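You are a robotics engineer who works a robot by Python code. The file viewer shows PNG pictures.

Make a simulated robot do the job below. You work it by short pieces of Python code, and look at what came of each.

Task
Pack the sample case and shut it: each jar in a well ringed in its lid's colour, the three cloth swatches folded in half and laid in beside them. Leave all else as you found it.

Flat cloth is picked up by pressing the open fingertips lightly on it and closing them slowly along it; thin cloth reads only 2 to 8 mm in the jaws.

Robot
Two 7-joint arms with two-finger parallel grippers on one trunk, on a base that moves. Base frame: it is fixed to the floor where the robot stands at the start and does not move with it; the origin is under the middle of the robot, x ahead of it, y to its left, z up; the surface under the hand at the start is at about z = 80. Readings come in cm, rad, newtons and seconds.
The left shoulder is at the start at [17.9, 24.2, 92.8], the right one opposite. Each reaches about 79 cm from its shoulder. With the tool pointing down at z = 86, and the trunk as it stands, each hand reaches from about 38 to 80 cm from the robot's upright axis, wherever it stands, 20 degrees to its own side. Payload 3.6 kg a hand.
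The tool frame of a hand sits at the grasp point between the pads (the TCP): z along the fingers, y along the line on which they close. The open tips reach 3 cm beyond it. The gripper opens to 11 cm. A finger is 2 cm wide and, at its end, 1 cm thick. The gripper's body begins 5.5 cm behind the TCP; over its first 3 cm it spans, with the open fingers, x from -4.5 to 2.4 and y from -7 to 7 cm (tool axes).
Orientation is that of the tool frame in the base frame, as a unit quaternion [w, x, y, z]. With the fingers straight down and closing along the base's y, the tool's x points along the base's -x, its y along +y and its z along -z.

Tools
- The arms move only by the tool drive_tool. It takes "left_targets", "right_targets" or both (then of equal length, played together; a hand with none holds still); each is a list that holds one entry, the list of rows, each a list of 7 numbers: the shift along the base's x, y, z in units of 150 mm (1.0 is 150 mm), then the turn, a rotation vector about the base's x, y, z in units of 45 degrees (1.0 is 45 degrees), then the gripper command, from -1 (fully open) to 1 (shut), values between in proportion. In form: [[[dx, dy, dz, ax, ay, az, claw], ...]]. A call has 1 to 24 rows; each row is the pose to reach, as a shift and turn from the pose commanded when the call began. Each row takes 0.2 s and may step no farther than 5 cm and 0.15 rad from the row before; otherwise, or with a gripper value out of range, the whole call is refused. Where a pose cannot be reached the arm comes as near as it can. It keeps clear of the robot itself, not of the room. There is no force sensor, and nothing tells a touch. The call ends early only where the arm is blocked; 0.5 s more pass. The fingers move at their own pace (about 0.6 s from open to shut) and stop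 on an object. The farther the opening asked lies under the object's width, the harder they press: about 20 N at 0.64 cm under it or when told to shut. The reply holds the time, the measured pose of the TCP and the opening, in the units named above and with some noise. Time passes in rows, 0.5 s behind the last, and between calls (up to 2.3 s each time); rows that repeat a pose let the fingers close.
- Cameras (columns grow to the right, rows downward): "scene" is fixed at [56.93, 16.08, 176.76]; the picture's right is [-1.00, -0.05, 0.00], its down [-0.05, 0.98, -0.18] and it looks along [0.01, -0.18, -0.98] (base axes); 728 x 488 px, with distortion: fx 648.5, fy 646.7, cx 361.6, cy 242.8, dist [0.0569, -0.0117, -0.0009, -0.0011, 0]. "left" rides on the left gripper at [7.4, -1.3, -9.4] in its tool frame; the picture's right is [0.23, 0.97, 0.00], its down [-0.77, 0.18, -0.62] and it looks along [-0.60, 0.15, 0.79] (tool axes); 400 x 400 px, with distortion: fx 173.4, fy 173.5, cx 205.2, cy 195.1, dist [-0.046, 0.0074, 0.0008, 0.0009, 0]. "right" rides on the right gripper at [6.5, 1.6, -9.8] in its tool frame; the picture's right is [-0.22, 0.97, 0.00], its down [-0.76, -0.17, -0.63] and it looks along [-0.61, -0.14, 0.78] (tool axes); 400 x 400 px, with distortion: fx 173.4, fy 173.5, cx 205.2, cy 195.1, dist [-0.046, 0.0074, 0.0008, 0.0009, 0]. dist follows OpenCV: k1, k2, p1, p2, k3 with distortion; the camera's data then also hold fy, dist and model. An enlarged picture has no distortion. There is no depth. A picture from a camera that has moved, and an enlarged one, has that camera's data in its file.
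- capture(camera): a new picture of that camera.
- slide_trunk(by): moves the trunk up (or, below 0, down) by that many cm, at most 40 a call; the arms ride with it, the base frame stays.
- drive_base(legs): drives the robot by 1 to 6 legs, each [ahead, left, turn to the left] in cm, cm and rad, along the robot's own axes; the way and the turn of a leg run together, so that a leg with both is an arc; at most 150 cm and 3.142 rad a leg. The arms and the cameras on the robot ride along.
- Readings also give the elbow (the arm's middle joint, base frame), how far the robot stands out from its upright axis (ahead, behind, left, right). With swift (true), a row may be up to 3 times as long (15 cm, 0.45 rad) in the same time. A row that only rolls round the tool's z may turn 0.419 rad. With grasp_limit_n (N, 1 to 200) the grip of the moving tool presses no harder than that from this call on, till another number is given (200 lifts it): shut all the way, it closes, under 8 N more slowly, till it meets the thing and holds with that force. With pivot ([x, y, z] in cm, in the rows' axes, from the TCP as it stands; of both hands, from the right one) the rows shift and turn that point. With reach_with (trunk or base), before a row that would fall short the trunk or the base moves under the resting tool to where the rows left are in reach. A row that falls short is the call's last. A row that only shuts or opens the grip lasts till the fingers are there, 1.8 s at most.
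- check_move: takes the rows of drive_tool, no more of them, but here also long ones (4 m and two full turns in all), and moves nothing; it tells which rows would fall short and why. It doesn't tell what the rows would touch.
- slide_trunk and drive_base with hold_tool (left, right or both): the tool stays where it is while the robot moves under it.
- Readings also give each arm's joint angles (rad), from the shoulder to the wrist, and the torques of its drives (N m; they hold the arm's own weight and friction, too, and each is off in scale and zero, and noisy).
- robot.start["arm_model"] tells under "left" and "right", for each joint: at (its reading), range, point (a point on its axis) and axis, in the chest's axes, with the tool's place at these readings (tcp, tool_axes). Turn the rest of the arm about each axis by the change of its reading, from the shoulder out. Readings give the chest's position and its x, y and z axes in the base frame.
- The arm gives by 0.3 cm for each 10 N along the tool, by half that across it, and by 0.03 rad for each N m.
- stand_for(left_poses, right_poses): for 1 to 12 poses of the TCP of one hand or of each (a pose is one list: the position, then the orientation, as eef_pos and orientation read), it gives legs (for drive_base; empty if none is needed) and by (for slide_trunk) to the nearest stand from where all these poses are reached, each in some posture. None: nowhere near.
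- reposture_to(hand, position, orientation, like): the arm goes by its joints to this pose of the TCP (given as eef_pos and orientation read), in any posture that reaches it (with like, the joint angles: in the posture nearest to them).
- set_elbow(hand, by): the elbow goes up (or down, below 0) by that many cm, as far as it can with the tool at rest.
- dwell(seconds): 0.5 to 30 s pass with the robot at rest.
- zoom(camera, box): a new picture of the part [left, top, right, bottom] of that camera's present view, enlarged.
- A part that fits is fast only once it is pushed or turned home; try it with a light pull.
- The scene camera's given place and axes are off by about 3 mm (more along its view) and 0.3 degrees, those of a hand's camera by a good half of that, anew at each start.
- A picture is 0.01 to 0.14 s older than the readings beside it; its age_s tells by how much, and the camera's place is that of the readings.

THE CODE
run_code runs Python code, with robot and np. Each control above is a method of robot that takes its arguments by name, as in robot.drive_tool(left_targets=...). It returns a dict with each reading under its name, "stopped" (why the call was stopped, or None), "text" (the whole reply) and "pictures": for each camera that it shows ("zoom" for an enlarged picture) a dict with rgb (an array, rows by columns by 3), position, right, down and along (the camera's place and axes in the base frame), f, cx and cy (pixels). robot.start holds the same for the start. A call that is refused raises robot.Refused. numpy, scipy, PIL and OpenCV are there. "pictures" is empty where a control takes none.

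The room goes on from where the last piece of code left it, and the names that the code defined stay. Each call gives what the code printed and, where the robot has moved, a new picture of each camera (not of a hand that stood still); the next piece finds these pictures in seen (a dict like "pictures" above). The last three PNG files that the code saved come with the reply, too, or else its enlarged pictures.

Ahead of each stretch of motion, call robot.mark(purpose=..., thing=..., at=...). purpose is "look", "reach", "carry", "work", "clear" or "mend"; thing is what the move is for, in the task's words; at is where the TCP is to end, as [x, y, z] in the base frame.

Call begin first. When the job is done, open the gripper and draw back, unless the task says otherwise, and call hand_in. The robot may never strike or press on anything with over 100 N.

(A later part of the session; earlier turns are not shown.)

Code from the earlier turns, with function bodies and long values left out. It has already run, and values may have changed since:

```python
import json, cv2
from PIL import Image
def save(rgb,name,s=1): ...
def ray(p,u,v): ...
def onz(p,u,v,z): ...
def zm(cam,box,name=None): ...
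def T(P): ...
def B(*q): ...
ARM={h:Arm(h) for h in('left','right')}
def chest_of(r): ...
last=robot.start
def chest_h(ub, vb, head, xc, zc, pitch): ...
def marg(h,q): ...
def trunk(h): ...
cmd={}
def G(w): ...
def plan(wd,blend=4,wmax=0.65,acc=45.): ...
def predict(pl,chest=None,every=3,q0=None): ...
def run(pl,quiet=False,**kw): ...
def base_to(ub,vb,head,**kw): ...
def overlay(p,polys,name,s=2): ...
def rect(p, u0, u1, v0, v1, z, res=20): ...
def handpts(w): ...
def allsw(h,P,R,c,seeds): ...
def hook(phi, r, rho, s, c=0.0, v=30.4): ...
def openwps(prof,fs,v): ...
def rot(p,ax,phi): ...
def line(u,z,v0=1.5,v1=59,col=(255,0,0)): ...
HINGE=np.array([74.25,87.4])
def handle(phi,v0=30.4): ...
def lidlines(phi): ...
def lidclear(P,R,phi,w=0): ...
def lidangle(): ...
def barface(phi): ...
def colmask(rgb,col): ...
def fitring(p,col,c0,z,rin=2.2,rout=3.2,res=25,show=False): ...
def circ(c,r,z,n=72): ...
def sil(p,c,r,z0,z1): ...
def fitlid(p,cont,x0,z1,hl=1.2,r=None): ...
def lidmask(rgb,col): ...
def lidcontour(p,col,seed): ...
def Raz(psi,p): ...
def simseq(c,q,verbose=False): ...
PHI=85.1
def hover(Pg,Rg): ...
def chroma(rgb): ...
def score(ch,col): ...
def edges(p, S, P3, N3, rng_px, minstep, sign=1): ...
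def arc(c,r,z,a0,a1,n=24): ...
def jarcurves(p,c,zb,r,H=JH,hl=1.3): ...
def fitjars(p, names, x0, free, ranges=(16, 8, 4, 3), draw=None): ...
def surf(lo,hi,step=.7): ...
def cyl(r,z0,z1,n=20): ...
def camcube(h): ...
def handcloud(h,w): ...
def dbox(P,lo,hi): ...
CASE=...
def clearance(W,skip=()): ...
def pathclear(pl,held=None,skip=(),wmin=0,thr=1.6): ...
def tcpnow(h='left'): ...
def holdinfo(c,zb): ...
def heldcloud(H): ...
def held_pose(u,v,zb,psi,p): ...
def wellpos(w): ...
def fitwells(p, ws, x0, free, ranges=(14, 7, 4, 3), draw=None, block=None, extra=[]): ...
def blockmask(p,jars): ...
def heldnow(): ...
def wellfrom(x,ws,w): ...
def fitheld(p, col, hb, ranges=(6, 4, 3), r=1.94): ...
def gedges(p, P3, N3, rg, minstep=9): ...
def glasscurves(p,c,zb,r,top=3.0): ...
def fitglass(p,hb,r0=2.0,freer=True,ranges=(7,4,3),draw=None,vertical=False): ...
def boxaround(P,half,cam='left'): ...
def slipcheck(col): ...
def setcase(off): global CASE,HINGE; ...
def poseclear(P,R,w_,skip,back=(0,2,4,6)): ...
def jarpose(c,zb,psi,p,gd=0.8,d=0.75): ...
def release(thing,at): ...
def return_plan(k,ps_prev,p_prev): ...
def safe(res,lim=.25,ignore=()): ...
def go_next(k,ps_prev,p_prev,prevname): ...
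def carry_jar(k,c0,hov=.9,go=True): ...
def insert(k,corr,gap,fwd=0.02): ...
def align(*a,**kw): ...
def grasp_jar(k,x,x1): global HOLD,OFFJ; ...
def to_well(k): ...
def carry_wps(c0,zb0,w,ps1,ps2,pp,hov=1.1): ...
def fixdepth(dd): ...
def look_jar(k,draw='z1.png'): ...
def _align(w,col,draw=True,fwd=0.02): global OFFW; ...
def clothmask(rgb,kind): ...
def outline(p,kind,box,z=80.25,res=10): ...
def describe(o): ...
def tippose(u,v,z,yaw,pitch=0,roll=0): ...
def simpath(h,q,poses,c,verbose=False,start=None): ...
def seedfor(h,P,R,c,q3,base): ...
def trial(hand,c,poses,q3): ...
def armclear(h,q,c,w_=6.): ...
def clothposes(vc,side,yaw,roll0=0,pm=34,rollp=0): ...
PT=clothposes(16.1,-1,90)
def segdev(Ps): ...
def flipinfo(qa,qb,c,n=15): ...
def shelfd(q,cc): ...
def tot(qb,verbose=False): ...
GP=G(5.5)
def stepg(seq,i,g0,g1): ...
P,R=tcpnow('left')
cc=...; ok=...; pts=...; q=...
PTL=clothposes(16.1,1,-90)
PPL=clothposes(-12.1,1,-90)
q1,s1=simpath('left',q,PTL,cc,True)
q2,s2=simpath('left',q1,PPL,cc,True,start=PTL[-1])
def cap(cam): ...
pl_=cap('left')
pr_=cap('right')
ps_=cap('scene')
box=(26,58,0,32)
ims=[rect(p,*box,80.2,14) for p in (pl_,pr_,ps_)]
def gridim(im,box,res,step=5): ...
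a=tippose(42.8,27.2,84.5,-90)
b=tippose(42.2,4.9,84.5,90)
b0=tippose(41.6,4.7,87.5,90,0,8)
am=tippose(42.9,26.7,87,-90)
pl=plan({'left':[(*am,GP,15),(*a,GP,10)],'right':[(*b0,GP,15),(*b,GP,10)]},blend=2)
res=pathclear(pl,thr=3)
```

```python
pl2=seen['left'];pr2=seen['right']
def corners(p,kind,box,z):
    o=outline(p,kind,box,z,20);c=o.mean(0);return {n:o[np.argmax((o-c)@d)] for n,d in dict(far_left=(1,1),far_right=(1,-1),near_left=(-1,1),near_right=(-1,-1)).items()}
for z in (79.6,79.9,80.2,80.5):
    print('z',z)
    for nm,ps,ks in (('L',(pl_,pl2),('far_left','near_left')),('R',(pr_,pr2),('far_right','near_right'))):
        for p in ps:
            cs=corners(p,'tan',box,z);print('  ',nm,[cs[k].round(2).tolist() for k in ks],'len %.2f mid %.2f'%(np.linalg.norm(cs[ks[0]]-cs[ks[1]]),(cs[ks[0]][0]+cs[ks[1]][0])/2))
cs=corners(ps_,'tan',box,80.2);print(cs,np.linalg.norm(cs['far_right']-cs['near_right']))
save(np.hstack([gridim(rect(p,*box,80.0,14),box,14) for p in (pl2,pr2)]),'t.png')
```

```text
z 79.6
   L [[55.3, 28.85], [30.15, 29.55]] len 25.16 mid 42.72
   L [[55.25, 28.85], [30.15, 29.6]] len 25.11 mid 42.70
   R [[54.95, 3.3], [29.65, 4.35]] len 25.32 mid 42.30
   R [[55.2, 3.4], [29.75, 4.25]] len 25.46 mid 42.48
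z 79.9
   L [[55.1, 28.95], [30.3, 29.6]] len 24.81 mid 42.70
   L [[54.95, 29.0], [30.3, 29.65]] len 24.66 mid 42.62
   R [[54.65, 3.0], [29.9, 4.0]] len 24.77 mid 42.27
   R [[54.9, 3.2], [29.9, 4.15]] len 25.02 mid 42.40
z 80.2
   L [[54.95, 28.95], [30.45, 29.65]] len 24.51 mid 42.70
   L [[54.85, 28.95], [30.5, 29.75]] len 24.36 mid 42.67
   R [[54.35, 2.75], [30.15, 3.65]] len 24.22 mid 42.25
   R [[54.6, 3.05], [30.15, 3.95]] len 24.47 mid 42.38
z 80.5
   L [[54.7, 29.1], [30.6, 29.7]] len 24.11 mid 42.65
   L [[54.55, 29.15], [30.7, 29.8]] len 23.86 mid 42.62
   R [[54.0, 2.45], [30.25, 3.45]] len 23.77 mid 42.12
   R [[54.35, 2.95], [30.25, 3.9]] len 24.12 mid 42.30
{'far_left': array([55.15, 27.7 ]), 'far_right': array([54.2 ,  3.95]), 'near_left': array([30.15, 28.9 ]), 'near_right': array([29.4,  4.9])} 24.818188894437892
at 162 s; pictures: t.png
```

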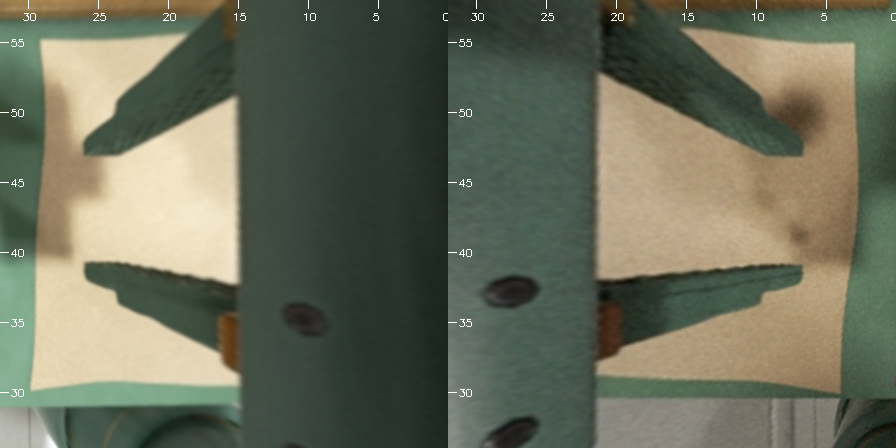

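```python
def wrench(h,tau0):
    q=np.array(last[h+'_joint angles']);P,R,pts,axs=ARM[h].fk(q,chest_of(last));d=np.array(last[h+'_joint torques'])-tau0
    Jv=np.cross(axs,(P+3*R[:,2]-pts)/100);F=np.linalg.lstsq(Jv,d,rcond=None)[0];return T(-F),d
tau={h:np.array(last[h+'_joint torques']) for h in ('left','right')}
a=tippose(42.8,27.1,79.9,-92);b=tippose(42.5,5.0,79.9,88)
a1=tippose(42.8,27.1,81,-92);b1=tippose(42.5,5.0,81,88)
pl=plan({'left':[(*a1,GP,8),(*a,GP,2.5)],'right':[(*b1,GP,8),(*b,GP,2.5)]},blend=.3)
robot.mark(purpose='reach',thing='tan cloth swatch, both ends of its middle line',at=[float(x) for x in b[0]])
run(pl)
for h in tau: print(h,*wrench(h,tau[h]))
```

```text
left tcp [42.81 27.05 83.13] z [-0.  0. -1.] x [0.03 1.   0.  ] w 5.52 elb [ 31.87  49.37 116.9 ] q [ 1.44  0.84 -2.02  1.97  1.49 -1.27 -0.03]
right tcp [42.48  4.99 82.88] z [-0. -0. -1.] x [-0.04 -1.    0.  ] w 5.52 elb [ 43.02 -21.76 113.  ] q [ 1.37  0.14 -1.94  1.66  1.62 -1.44  0.57]
t 163.7 base [6.28 2.47] head 2.7 chest [ 10.32   2.62 123.64] pitch 6.1 trunk [-35.0, 41.3] out [43.0, 31.0, 53.0, 32.0]
left off cmd [ 0.01 -0.05  0.23] [0.004, 0.002, 0.001]
right off cmd [-0.02 -0.01 -0.02] [-0.001, 0.001, -0.0]
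left [-1.31  1.    6.82] [-1.27 -0.72 -1.45 -0.75 -0.05  0.07  0.02]
right [ 0.03 -1.14  1.44] [-0.38 -0.52 -0.1  -0.08  0.07 -0.01 -0.12]
at 164 s; pictures: scene, right, left
```

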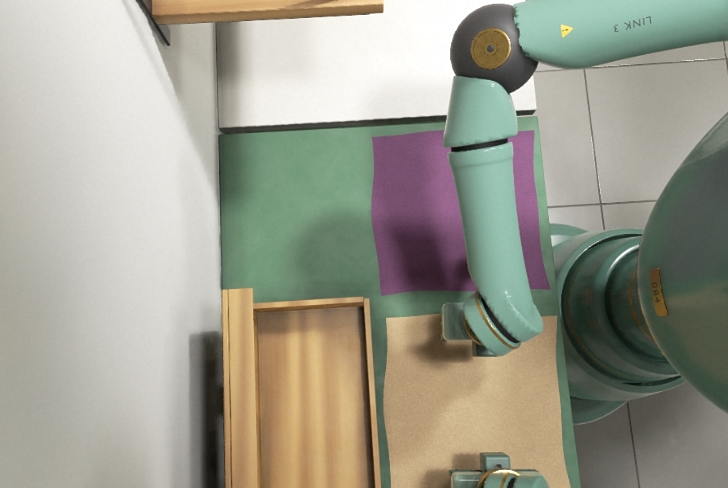

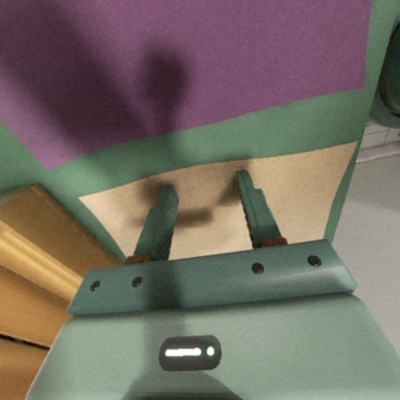

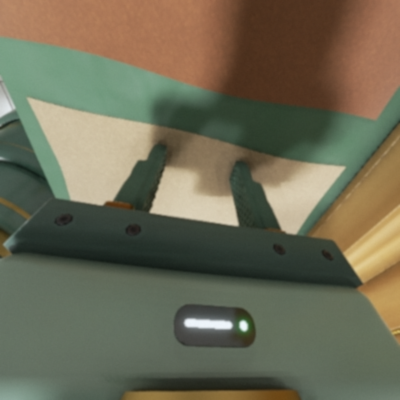

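```python
def nudge(d,**kw):
    return run({h:[(cmd[h][0]+B(*dd),cmd[h][1],cmd[h][2])] for h,dd in d.items()},**kw)
nudge({'right':(0,0,-.3)})
for h in tau: print(h,*wrench(h,tau[h]))
```

```text
left tcp [42.81 27.04 83.13] z [-0.  0. -1.] x [0.03 1.   0.  ] w 5.52 elb [ 31.87  49.37 116.9 ] q [ 1.44  0.84 -2.02  1.97  1.49 -1.27 -0.03]
right tcp [42.48  5.   82.8 ] z [-0. -0. -1.] x [-0.04 -1.    0.  ] w 5.52 elb [ 43.02 -21.62 113.  ] q [ 1.37  0.14 -1.94  1.66  1.62 -1.44  0.57]
t 164.1 base [6.28 2.47] head 2.7 chest [ 10.29   2.61 123.64] pitch 6.1 trunk [-35.0, 41.3] out [43.0, 31.0, 53.0, 32.0]
right off cmd [-0.02 -0.    0.2 ] [-0.003, -0.0, -0.003]
left [-1.82  1.67  9.35] [-2.11 -0.77 -1.42 -0.94 -0.08  0.28 -0.05]
right [ 0.38 -2.45  6.02] [-1.43 -1.37 -1.64 -0.23  0.09  0.07 -0.09]
at 164 s; pictures: scene
```

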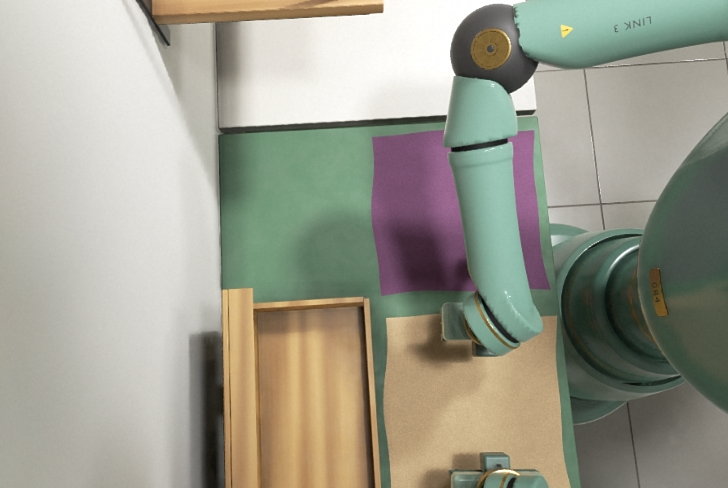

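```python
def pinch(w0=5.5,step=.5):
    ws=list(np.arange(w0-step,0.2,-step))+[0]
    return run({h:[(cmd[h][0],cmd[h][1],G(w)) for w in ws] for h in ('left','right')},grasp_limit_n=200)
robot.mark(purpose='work',thing='tan cloth swatch: pinch up its middle line to fold it',at=[float(x) for x in cmd['right'][0]])
pinch()
for h in tau: print(h,*wrench(h,tau[h]))
```

```text
left tcp [42.81 27.02 83.13] z [-0.   -0.01 -1.  ] x [ 0.04  1.   -0.01] w 0.24 elb [ 31.78  49.48 116.89] q [ 1.44  0.84 -2.02  1.97  1.49 -1.26 -0.04]
right tcp [42.5   5.06 82.79] z [ 0.    0.01 -1.  ] x [-0.04 -1.   -0.01] w 0.48 elb [ 42.9  -21.83 112.9 ] q [ 1.37  0.14 -1.94  1.66  1.61 -1.43  0.57]
t 173.3 base [6.28 2.47] head 2.7 chest [ 10.28   2.61 123.64] pitch 6.1 trunk [-35.0, 41.3] out [43.0, 31.0, 53.0, 32.0]
left off cmd [ 0.01 -0.08  0.23] [-0.006, -0.0, -0.005]
right off cmd [-0.    0.06  0.19] [0.007, -0.004, -0.0]
left [-0.75 -1.79  5.84] [-1.31  0.61 -1.79 -1.29 -0.18 -0.34 -0.05]
right [0.7  1.49 6.39] [-1.84  0.37 -2.98 -0.46  0.16 -0.37 -0.07]
at 173 s; pictures: scene, right, left
```

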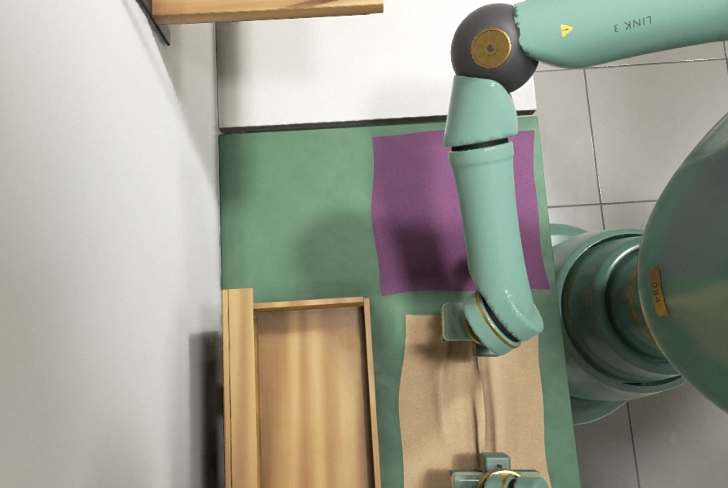

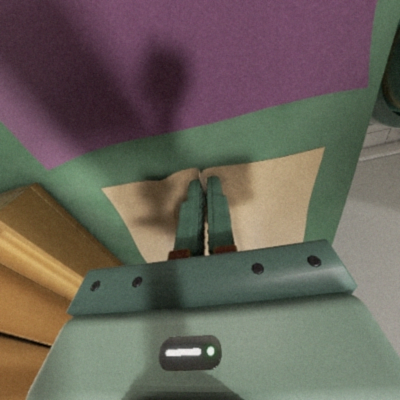

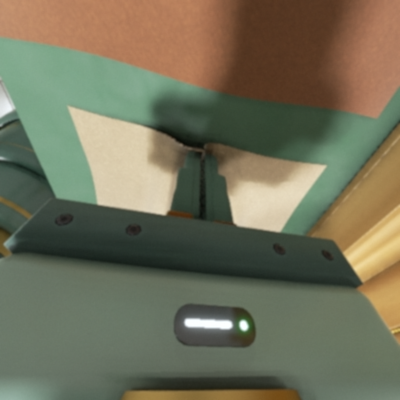

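```python
a=zm('left',(140,100,260,220));b=zm('right',(145,130,265,250));s=zm('scene',(390,300,570,488))
def hs(ims,h=500): return np.hstack([np.array(Image.fromarray(i).resize((int(i.shape[1]*h/i.shape[0]),h),Image.LANCZOS)) for i in ims])
save(hs([a['rgb'],b['rgb'],s['rgb']]),'t.png')
for nm,p,z in (('left',seen['left'],79.9),('right',seen['right'],79.9),('scene',seen['scene'],80.2)):
    print(nm,corners(p,'tan',box,z))
```

```text
left {'far_left': array([53.3 , 28.65]), 'far_right': array([53.2, 19.8]), 'near_left': array([33.05, 29.55]), 'near_right': array([33.5, 20.5])}
right {'far_left': array([53.65, 15.55]), 'far_right': array([51.95,  2.9 ]), 'near_left': array([33.5 , 16.15]), 'near_right': array([32.65,  3.85])}
scene {'far_left': array([53.3, 27.8]), 'far_right': array([51.25,  3.65]), 'near_left': array([32.8 , 28.75]), 'near_right': array([32.35,  7.6 ])}
at 173 s; pictures: t.png
```

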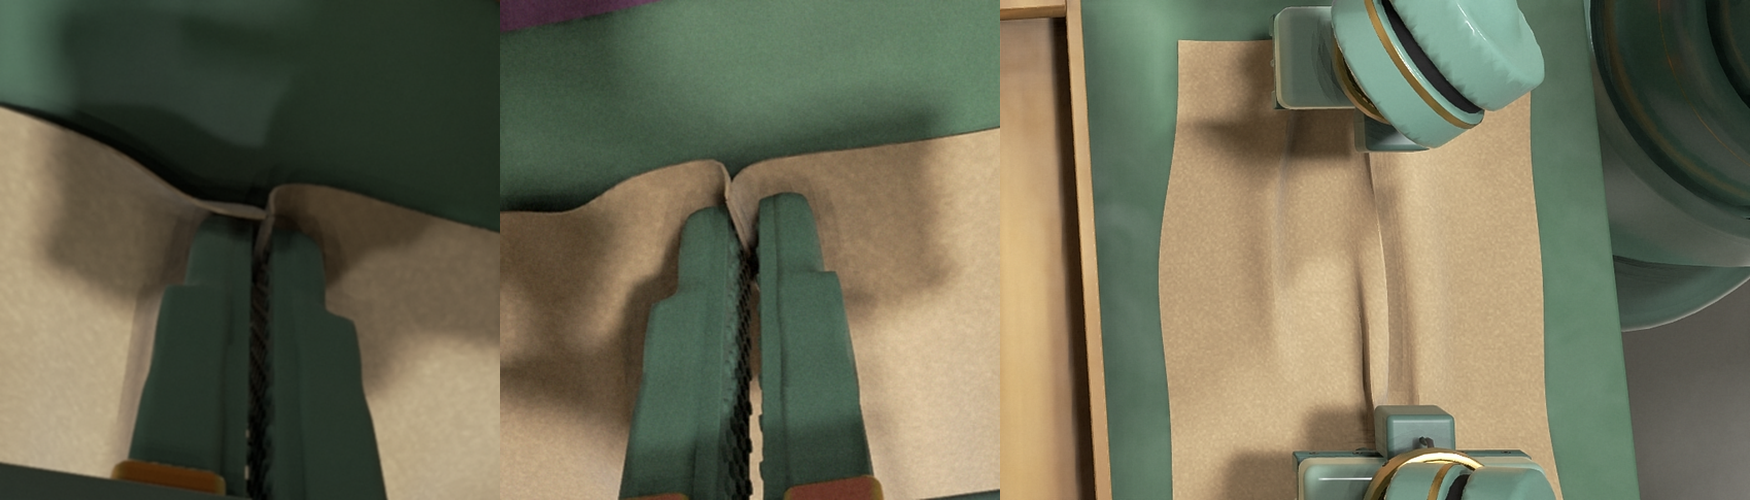

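```python
def tipnow(h):
    P,R,_=cmd[h];return T(P+3*R[:,2])
tl,tr=tipnow('left'),tipnow('right');print(tl,tr)
wl=[(*tippose(42.8,27.05,83,-92),1,5),(*tippose(43.3,27.1,90,-91.5,2),1,9),(*tippose(46.5,27.4,95.5,-90,10),1,10)]
wr=[(*tippose(42.5,5.15,82.7,88),1,5),(*tippose(43.1,5.25,89.7,88.5,2),1,9),(*tippose(46.7,5.55,95.2,90,10),1,10)]
pl=plan({'left':wl,'right':wr},blend=2)
predict(pl);res=pathclear(pl,thr=3)
robot.mark(purpose='work',thing='tan cloth swatch: lift by its middle line so it folds in half',at=[float(x) for x in wr[-1][0]])
run(pl);
```

```text
[42.8 27.1 79.9] [42.5  5.  79.6]
left 12 rows; elbow vmax 52.1, min margin 0.31, max err 0.02 end q [ 1.79  0.98 -1.93  2.21  1.72 -1.49  0.1 ] elb [ 29.56  52.09 124.67]
right 12 rows; elbow vmax -21.7, min margin 0.54, max err 0.01 end q [ 1.72  0.17 -1.83  1.86  1.85 -1.62  0.69] elb [ 44.68 -22.42 124.11]
near: r.fin-table -0.2@0, l.fin-table 0.1@0
left tcp [46.   27.39 98.42] z [ 0.18  0.   -0.98] x [0. 1. 0.] w 0.22 elb [ 29.63  52.13 124.8 ] q [ 1.8   0.98 -1.94  2.22  1.72 -1.49  0.1 ]
right tcp [46.26  5.54 98.17] z [ 0.17  0.   -0.99] x [-0. -1. -0.] w 0.26 elb [ 44.75 -22.42 124.21] q [ 1.73  0.17 -1.83  1.87  1.85 -1.61  0.69]
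t 176.1 base [6.28 2.47] head 2.7 chest [ 10.37   2.64 123.59] pitch 6.2 trunk [-35.0, 41.3] out [45.0, 31.0, 55.0, 32.0]
left off cmd [ 0.02 -0.01 -0.03] [0.002, -0.001, -0.003]
right off cmd [ 0.08 -0.01  0.02] [0.002, 0.004, -0.001]
at 176 s; pictures: scene, right, left
```

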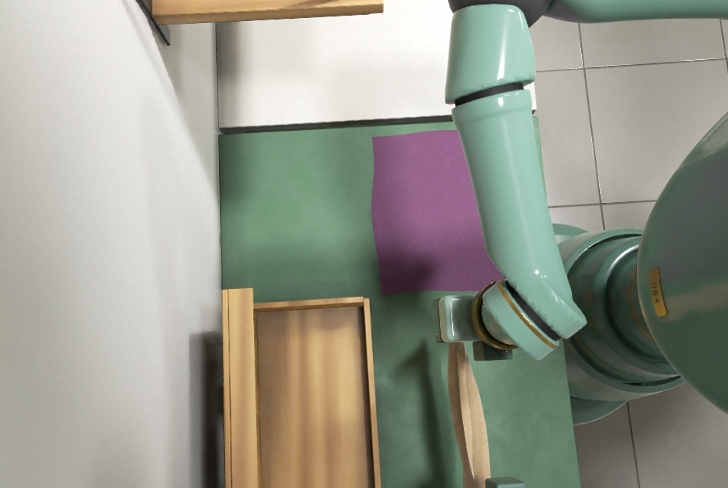

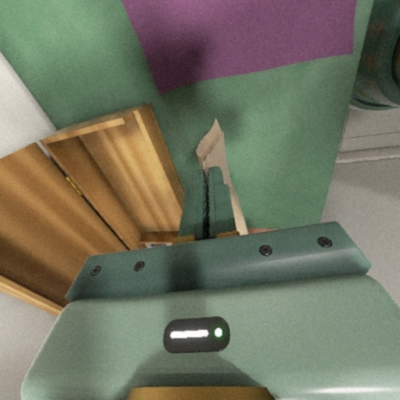

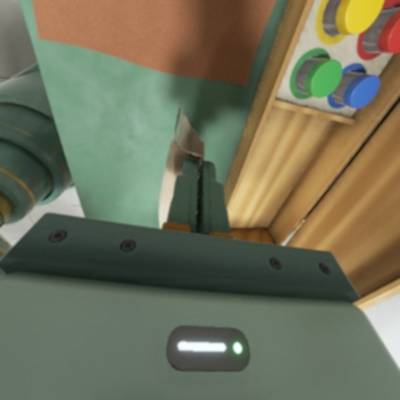

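```python
a=zm('left',(130,90,250,240));b=zm('right',(150,100,270,250));s=zm('scene',(400,320,540,488))
save(hs([a['rgb'],b['rgb'],s['rgb']],650),'t.png')
def caselines(du=0,dv=0):
    L=[]
    for pts in ([(56.85,1.3,84.7),(56.85,59,84.7)],[(57.65,2.1,84.7),(57.65,32,84.7),(73.2,32,84.7)],[(57.65,2.1,81.05),(57.65,32,81.05),(73.2,32,81.05),(73.2,2.1,81.05),(57.65,2.1,81.05)],[(57.65,2.1,87.4),(73.2,2.1,87.4),(73.2,58,87.4)]):
        pts=np.array(pts,float)+[du,dv,0];d=np.vstack([np.linspace(pts[i],pts[i+1],30) for i in range(len(pts)-1)]);L.append((B(d),(0,255,255)))
    return L
def ov(p,L,name,s=2):
    L2=[]
    for pts,col in L:
        cc=(pts-p['position'])@np.array([p['right'],p['down'],p['along']]).T;k=(cc[:,2]>.5)&(np.hypot(cc[:,0],cc[:,1])<1.9*cc[:,2])
        if k.sum()>1 or len(pts)==1: L2.append((pts[k],col))
    overlay(p,L2,name,s)
ov(seen['left'],caselines(),'l.png');ov(seen['right'],caselines(),'r.png')
```

```text
at 178 s; pictures: l.png, r.png
```

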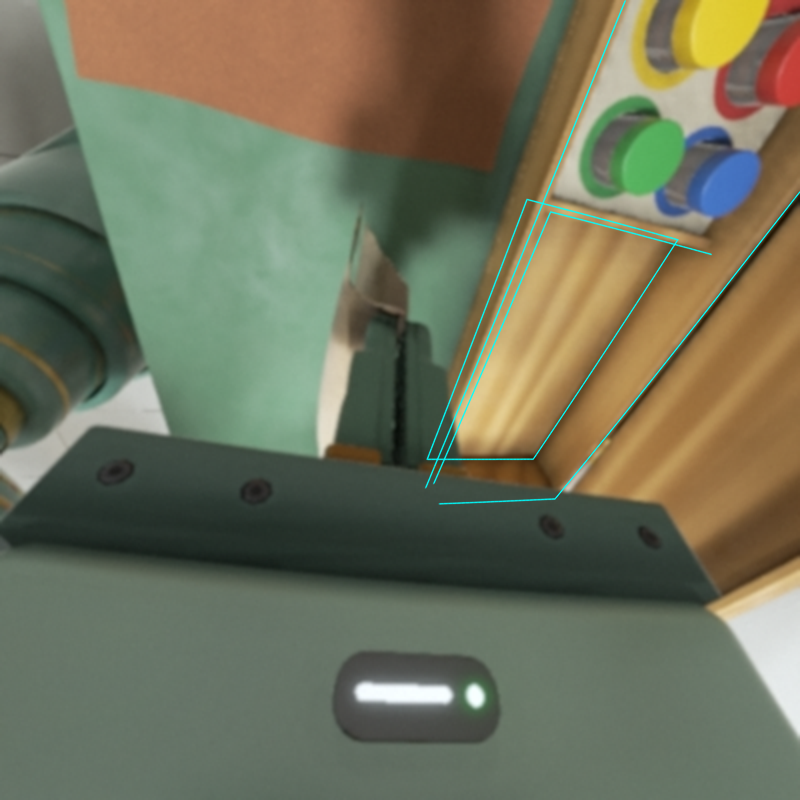

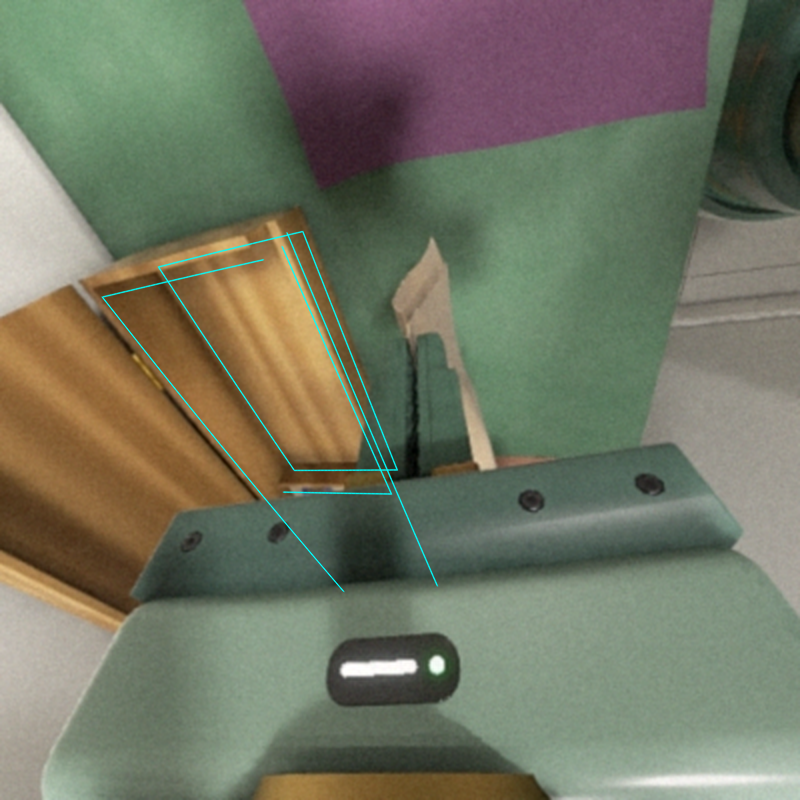

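View t.png

```text
The path t.png is not an absolute path, it should start with `/`. Maybe you meant /t.png?
```

```python
save(hs([a['rgb'],b['rgb'],s['rgb']],650),'t2.png')
import os;print(os.getcwd())
```

```text
/workdir/runs/start0
at 178 s; pictures: none, as the robot has not moved
```

```python
im=hs([a['rgb'],b['rgb'],s['rgb']],560);print(im.shape);save(im,'u.png')
```

```text
(560, 1960, 3)
at 178 s; pictures: u.png
```

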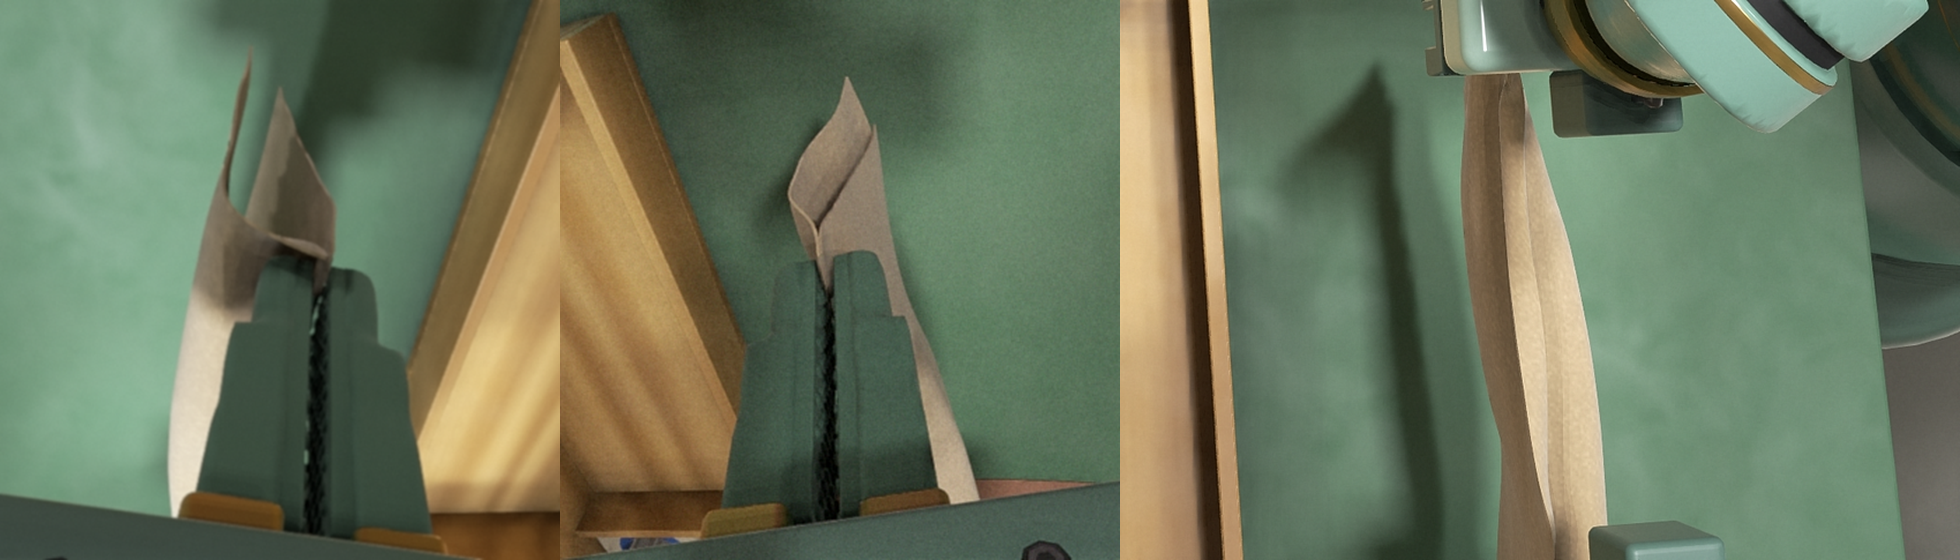

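```python
def px(p,x,y,h=560): # pixel in the pasted strip -> pixel in the zoom
    k=p['rgb'].shape[0]/h;return x*k,y*k
def onv(p,x,y,v):
    o,d=ray(p,x,y);o,d=T(o),T(d);return o+d*(v-o[1])/d[1]
print(a['rgb'].shape,b['rgb'].shape,s['rgb'].shape)
for v in (29.0,29.6): print('L',v,onv(a,*px(a,251,47),v),onv(a,*px(a,280,87),v))
for v in (3.4,4.2): print('R',v,onv(b,*px(b,847-560,77),v),onv(b,*px(b,875-560,123),v))
setcase([0,0,0]);print(CASE['front'],CASE['back'],HINGE,PHI)
c=chest_of(last)
for pit in (30,35,40,45,50):
    for (u,z) in ((66,96.5),(69,95),(70.5,92.5),(71.3,92)):
        o=[]
        for h,v,yaw in (('left',28.0,-90),('right',6.15,90)):
            P,R=tippose(u,v,z,yaw,pit);parts=handcloud(h,.3);o.append(min((round(float(d),1),k,ob) for k,pp in parts.items() for ob,d in clearance(P+pp@R.T).items()))
            q,st=simpath(h,np.array(last[h+'_joint angles']),[(P,R)],c,start=tcpnow(h));o.append(st)
        print(pit,u,z,o)
```

```text
(400, 400, 3) (400, 400, 3) (485, 728, 3)
L 29.0 [46.11 29.   78.96] [46.71 29.   84.23]
L 29.6 [45.8  29.6  82.02] [46.33 29.6  86.72]
R 3.4 [47.31  3.4  85.44] [45.82  3.4  90.44]
R 4.2 [47.9   4.2  82.43] [46.21  4.2  88.09]
(array([56.85,  1.3 , 80.  ]), array([57.7, 59. , 84.7])) (array([73.2,  1.3, 80. ]), array([74. , 59. , 87.4])) [74.25 87.4 ] 85.1
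30 66 96.5 [(4.0, 'body', 'lid'), 'm 0.38 j(4, 0) ev 52 d 45 q6 1.2', (4.0, 'body', 'lid'), 'm 0.50 j(2, 0) ev -20 d 50 q6 1.5']
30 69 95 [(0.7, 'body', 'lid'), 'm 0.39 j(4, 0) ev 51 d 48 q6 1.1', (0.7, 'body', 'lid'), 'm 0.46 j(2, 0) ev -19 d 53 q6 1.4']
30 70.5 92.5 [(0.1, 'body', 'lid'), 'm 0.40 j(4, 0) ev 51 d 50 q6 1.1', (0.1, 'body', 'lid'), 'm 0.41 j(2, 0) ev -17 d 55 q6 1.3']
30 71.3 92 [(-0.2, 'body', 'lid'), 'm 0.39 j(4, 0) ev 51 d 51 q6 1.1', (-0.2, 'body', 'lid'), 'm 0.39 j(2, 0) ev -17 d 56 q6 1.3']
35 66 96.5 [(4.8, 'body', 'lid'), 'm 0.37 j(4, 0) ev 52 d 43 q6 1.2', (4.8, 'body', 'lid'), 'm 0.51 j(2, 0) ev -21 d 49 q6 1.5']
35 69 95 [(1.5, 'body', 'lid'), 'm 0.38 j(4, 0) ev 52 d 46 q6 1.1', (1.5, 'body', 'lid'), 'm 0.47 j(2, 0) ev -19 d 52 q6 1.4']
35 70.5 92.5 [(0.8, 'body', 'lid'), 'm 0.39 j(4, 0) ev 51 d 49 q6 1.0', (0.8, 'body', 'lid'), 'm 0.43 j(2, 0) ev -18 d 54 q6 1.3']
35 71.3 92 [(0.4, 'body', 'lid'), 'm 0.39 j(4, 0) ev 51 d 49 q6 1.0', (0.4, 'body', 'lid'), 'm 0.42 j(2, 0) ev -18 d 55 q6 1.3']
40 66 96.5 [(5.6, 'body', 'lid'), 'm 0.36 j(4, 0) ev 52 d 42 q6 1.1', (5.6, 'body', 'lid'), 'm 0.51 j(2, 0) ev -21 d 48 q6 1.5']
40 69 95 [(2.3, 'body', 'lid'), 'm 0.37 j(4, 0) ev 52 d 45 q6 1.1', (2.3, 'body', 'lid'), 'm 0.48 j(2, 0) ev -20 d 51 q6 1.4']
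40 70.5 92.5 [(1.6, 'body', 'lid'), 'm 0.38 j(4, 0) ev 52 d 47 q6 1.0', (1.6, 'body', 'lid'), 'm 0.45 j(2, 0) ev -19 d 53 q6 1.3']
40 71.3 92 [(1.3, 'body', 'lid'), 'm 0.38 j(4, 0) ev 51 d 48 q6 1.0', (1.3, 'body', 'lid'), 'm 0.43 j(2, 0) ev -18 d 54 q6 1.3']
45 66 96.5 [(6.0, 'fin', 'lid'), 'm 0.36 j(4, 0) ev 52 d 41 q6 1.1', (6.0, 'fin', 'lid'), 'm 0.51 j(2, 0) ev -21 d 47 q6 1.5']
45 69 95 [(3.1, 'body', 'lid'), 'm 0.37 j(4, 0) ev 52 d 44 q6 1.0', (3.1, 'body', 'lid'), 'm 0.48 j(2, 0) ev -20 d 50 q6 1.4']
45 70.5 92.5 [(2.3, 'body', 'lid'), 'm 0.37 j(4, 0) ev 52 d 46 q6 1.0', (2.3, 'body', 'lid'), 'm 0.45 j(2, 0) ev -19 d 52 q6 1.3']
45 71.3 92 [(1.7, 'fin', 'lid'), 'm 0.38 j(4, 0) ev 52 d 47 q6 0.9', (1.7, 'fin', 'lid'), 'm 0.44 j(2, 0) ev -18 d 53 q6 1.3']
50 66 96.5 [(6.3, 'fin', 'lid'), 'm 0.34 j(4, 0) ev 52 d 40 q6 1.1', (6.3, 'fin', 'lid'), 'm 0.50 j(2, 0) ev -20 d 47 q6 1.5']
50 69 95 [(3.8, 'fin', 'lid'), 'm 0.36 j(4, 0) ev 52 d 43 q6 1.0', (3.8, 'fin', 'lid'), 'm 0.48 j(2, 0) ev -20 d 50 q6 1.4']
50 70.5 92.5 [(2.5, 'fin', 'lid'), 'm 0.36 j(4, 0) ev 52 d 46 q6 1.0', (2.5, 'fin', 'lid'), 'm 0.45 j(2, 0) ev -19 d 52 q6 1.3']
50 71.3 92 [(1.7, 'fin', 'lid'), 'm 0.37 j(4, 0) ev 52 d 47 q6 0.9', (1.7, 'fin', 'lid'), 'm 0.44 j(2, 0) ev -18 d 52 q6 1.3']
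at 178 s; pictures: none, as the robot has not moved
```

```python
def both(seq,vl,vr,dzr=-.3,dur=0.,g=1):
    return {'left':[(*tippose(u,vl,z,-90,p),g,sp) for u,z,p,sp in seq],'right':[(*tippose(u+dur,vr,z+dzr,90,p),g,sp) for u,z,p,sp in seq]}
VL,VR=27.7,5.85
pl=plan(both([(55,97,25,14),(65.5,96.8,40,14),(70.3,93.3,43,8)],VL,VR,dur=.1),blend=3)
predict(pl);res=pathclear(pl,thr=3);safe(res,1.2)
robot.mark(purpose='carry',thing='tan cloth swatch, folded, into the case',at=[float(x) for x in tippose(61.5,VR,82.5,90,25)[0]])
run(pl);
```

```text
left 12 rows; elbow vmax 52.1, min margin 0.31, max err 0.01 end q [ 1.54  0.71 -1.82  1.58  0.96 -0.99 -0.04] elb [ 35.38  46.28 119.22]
right 12 rows; elbow vmax -19.0, min margin 0.46, max err 0.02 end q [ 1.57  0.06 -1.9   1.26  1.12 -1.31  0.39] elb [ 44.4  -19.05 119.  ]
near: l.body-lid 1.7@11, r.body-lid 1.7@11, r.fin-lid 2.6@11, l.fin-lid 2.6@11
left tcp [68.29 27.66 95.46] z [ 0.68  0.   -0.73] x [0. 1. 0.] w 0.22 elb [ 35.36  46.29 119.2 ] q [ 1.54  0.71 -1.82  1.59  0.96 -0.99 -0.04]
right tcp [68.32  5.93 95.1 ] z [ 0.68 -0.   -0.73] x [-0. -1. -0.] w 0.26 elb [ 44.42 -18.98 118.91] q [ 1.57  0.06 -1.9   1.25  1.12 -1.31  0.4 ]
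t 180.6 base [6.28 2.47] head 2.7 chest [ 10.4    2.63 123.57] pitch 6.2 trunk [-35.0, 41.3] out [66.0, 31.0, 50.0, 30.0]
left off cmd [ 0.03 -0.04 -0.03] [0.003, -0.002, -0.001]
right off cmd [-0.04  0.08 -0.09] [0.001, -0.0, -0.001]
at 181 s; pictures: scene, right, left
```

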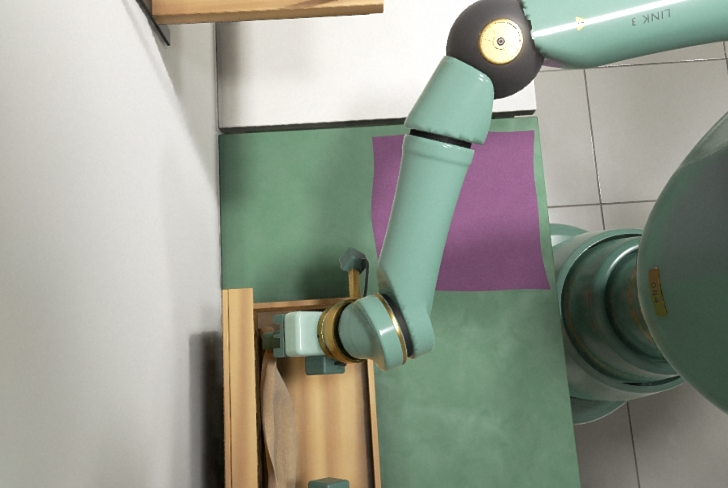

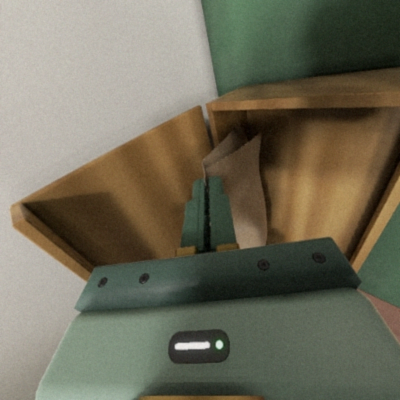

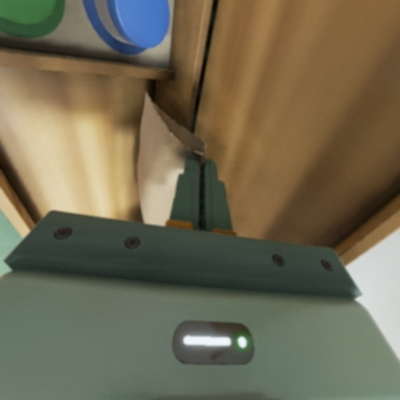

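```python
a=zm('left',(110,60,250,200));b=zm('right',(170,90,300,220));s=zm('scene',(220,290,400,488))
save(hs([a['rgb'],b['rgb']],600),'u.png');save(s['rgb'],'v.png')
p=seen['left'];print('L corner',[onv(p,147,92,v) for v in (29.3,29.8,30.3)])
p=seen['right'];print('R corner',[onv(p,262,132,v) for v in (3.4,4,4.6)],[onv(p,240,126,v) for v in (3.4,4,4.6)])
```

```text
L corner [array([75.22, 29.3 , 75.62]), array([73.93, 29.8 , 77.96]), array([72.64, 30.3 , 80.29])]
R corner [array([68.54,  3.4 , 86.49]), array([69.34,  4.  , 85.06]), array([70.13,  4.6 , 83.64])] [array([71.87,  3.4 , 85.25]), array([72.99,  4.  , 83.71]), array([74.1 ,  4.6 , 82.17])]
at 181 s; pictures: u.png, v.png
```

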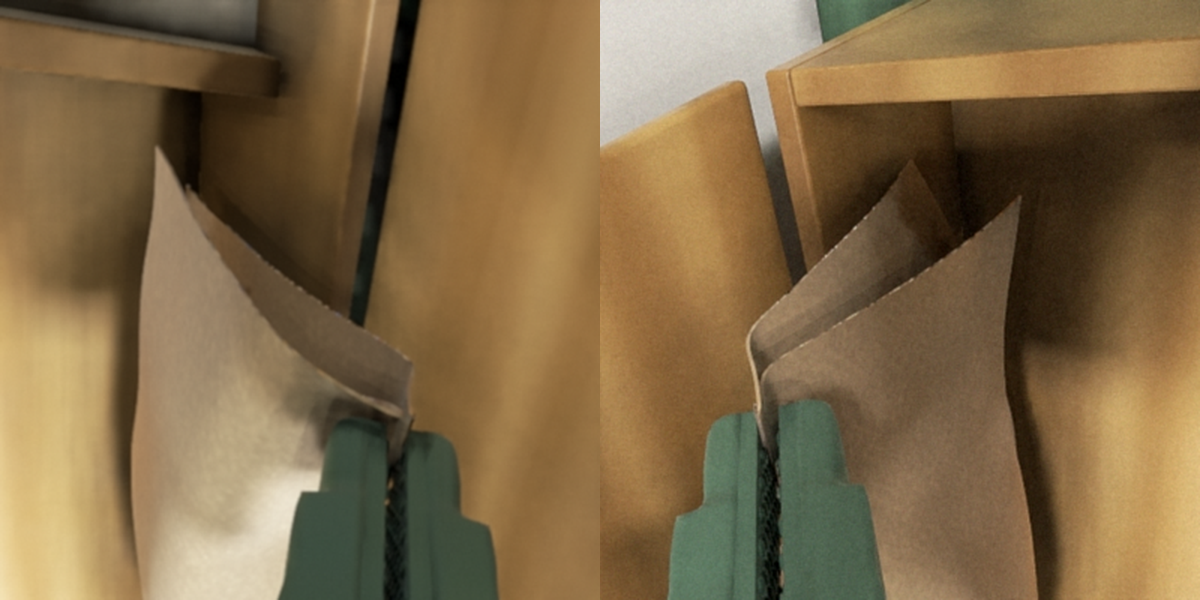

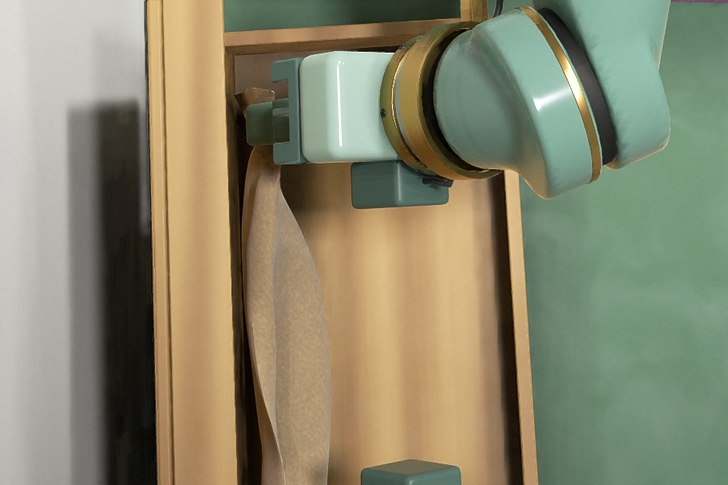

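```python
pl=plan(both([(70.1,91.3,42,6),(67.3,89.3,37,6),(64.2,86.3,28,6),(61.9,83.4,20,5),(61.4,82.4,18,4)],VL,VR,dur=.1),blend=1.5)
predict(pl);res=pathclear(pl,thr=2);safe(res,.6)
run(pl);
```

```text
left 13 rows; elbow vmax 46.4, min margin 0.64, max err 0.02 end q [ 1.47  0.66 -1.92  1.5   1.41 -1.06 -0.26] elb [ 35.89  45.03 117.03]
right 13 rows; elbow vmax -18.3, min margin 0.44, max err 0.02 end q [ 1.41  0.04 -1.87  1.16  1.46 -1.3   0.17] elb [ 43.29 -18.31 114.19]
near: r.fin-floor 0.9@12, l.fin-front 1.0@12, r.fin-front 1.0@12, l.fin-floor 1.2@12, r.fin-table 1.7@12, l.body-lid 1.8@0, r.body-lid 1.9@0
left tcp [60.42 27.72 85.2 ] z [ 0.31  0.   -0.95] x [-0.  1.  0.] w 0.22 elb [ 35.93  45.01 117.18] q [ 1.48  0.66 -1.93  1.51  1.4  -1.05 -0.25]
right tcp [60.54  5.82 84.91] z [ 0.31 -0.   -0.95] x [-0. -1. -0.] w 0.26 elb [ 43.27 -18.43 114.11] q [ 1.41  0.04 -1.86  1.16  1.46 -1.3   0.17]
t 184.4 base [6.28 2.47] head 2.7 chest [ 10.39   2.62 123.56] pitch 6.2 trunk [-35.0, 41.3] out [59.0, 31.0, 48.0, 30.0]
left off cmd [-0.06  0.02 -0.05] [0.002, -0.003, 0.002]
right off cmd [-0.03 -0.03 -0.04] [0.0, 0.004, -0.003]
at 184 s; pictures: scene, right, left
```

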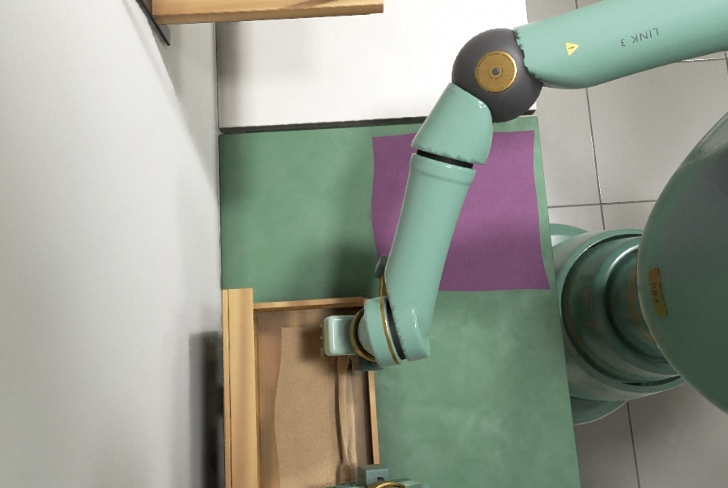

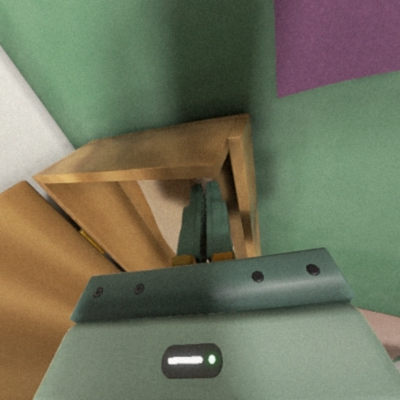

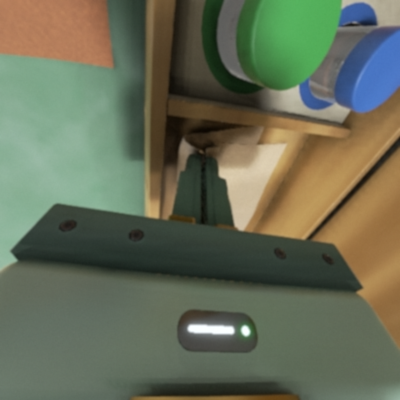

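```python
a=zm('left',(160,100,320,260));b=zm('right',(120,140,260,280));s=zm('scene',(220,290,400,488))
save(hs([a['rgb'],b['rgb']],600),'u.png')
cb=(54,76,-1,35);save(gridim(rect(s,*cb,81.3,25),cb,25),'v.png')
```

```text
at 184 s; pictures: u.png, v.png
```

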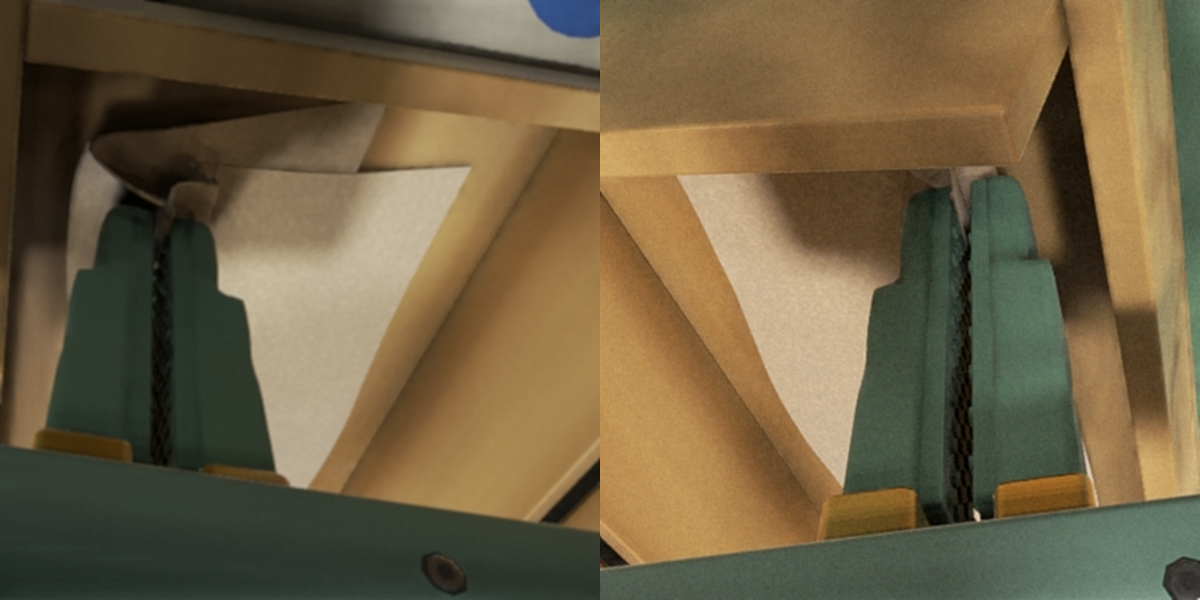

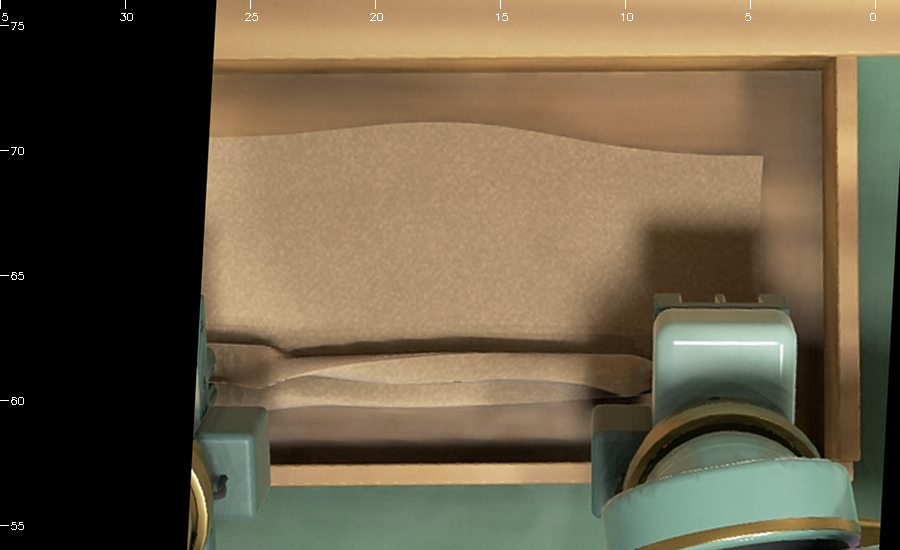

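```python
k=400/600
for nm,(x,y),z in (('top corner',(470,167),81.3),('bottom edge a',(383,106),81.05),('bottom edge b',(357,171),81.05),('bottom side a',(340,103),81.1),('bottom side b',(160,128),81.2),('loop',(90,148),81.9),('top side',(222,167),81.6)):
    print(nm,T(onz(a,x*k,y*k,z)))
print('R top edge',T(onz(b,(678-600)*k,177*k,80.9)))
save(np.hstack([gridim(rect(p,54,76,12,36,81.2,22),(54,76,12,36),22) for p in (a,)]+[gridim(rect(b,54,76,-1,23,80.9,22),(54,76,-1,23),22)]),'v.png')
```

```text
top corner [70.37 30.08 81.3 ]
bottom edge a [66.95 31.23 81.05]
bottom edge b [67.01 29.57 81.05]
bottom side a [65.68 31.17 81.1 ]
bottom side b [61.35 30.15 81.2 ]
loop [59.67 29.85 81.9 ]
top side [62.87 29.58 81.6 ]
R top edge [70.39  5.51 80.9 ]
at 184 s; pictures: v.png
```

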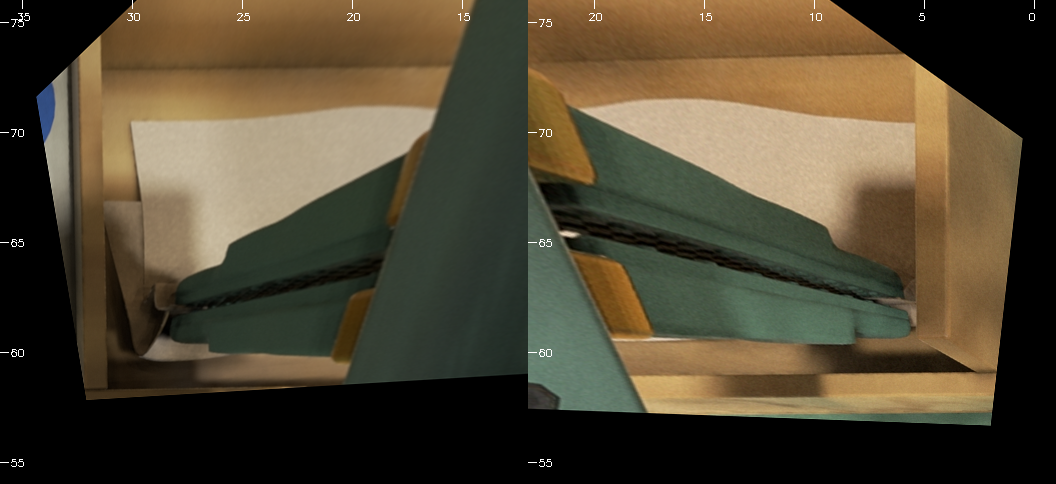

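```python
VL,VR=27.3,5.45
pl=plan(both([(64.6,86.3,29,9),(68.3,90.6,39,9),(70.3,92.3,43,6)],VL,VR,dur=.1),blend=1.5)
res=pathclear(pl,thr=2);safe(res,.6)
robot.mark(purpose='mend',thing='tan cloth swatch: lay it again with its edges even',at=[float(x) for x in tippose(64.3,VR,82.3,90,40)[0]])
run(pl,quiet=True)
pl=plan(both([(70.3,90.0,44,4)],VL,VR,dur=.1))
res=pathclear(pl,thr=2);safe(res,.6)
run(pl)
a=zm('left',(110,60,270,220));b=zm('right',(160,80,310,230));s=zm('scene',(220,290,400,488))
save(hs([a['rgb'],b['rgb']],600),'u.png');save(gridim(rect(s,*cb,81.3,25),cb,25),'v.png')
```

```text
near: r.fin-floor 1.1@0, r.fin-front 1.2@0, l.fin-front 1.2@0, l.fin-floor 1.4@0, r.fin-table 1.9@0
near: 
left tcp [68.2  27.25 92.11] z [ 0.69 -0.   -0.72] x [ 0.  1. -0.] w 0.22 elb [ 35.58  45.47 117.39] q [ 1.47  0.68 -1.84  1.53  0.84 -0.93  0.01]
right tcp [68.36  5.5  91.91] z [ 0.69 -0.   -0.72] x [-0. -1.  0.] w 0.26 elb [ 44.05 -18.74 117.01] q [ 1.5   0.05 -1.93  1.21  1.03 -1.25  0.42]
t 188.6 base [6.28 2.47] head 2.7 chest [ 10.38   2.62 123.63] pitch 6.2 trunk [-35.0, 41.3] out [66.0, 31.0, 49.0, 30.0]
left off cmd [-0.01 -0.05 -0.05] [-0.004, 0.003, -0.002]
right off cmd [0.05 0.05 0.05] [-0.001, 0.004, -0.001]
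at 189 s; pictures: scene, right, left, u.png, v.png
```

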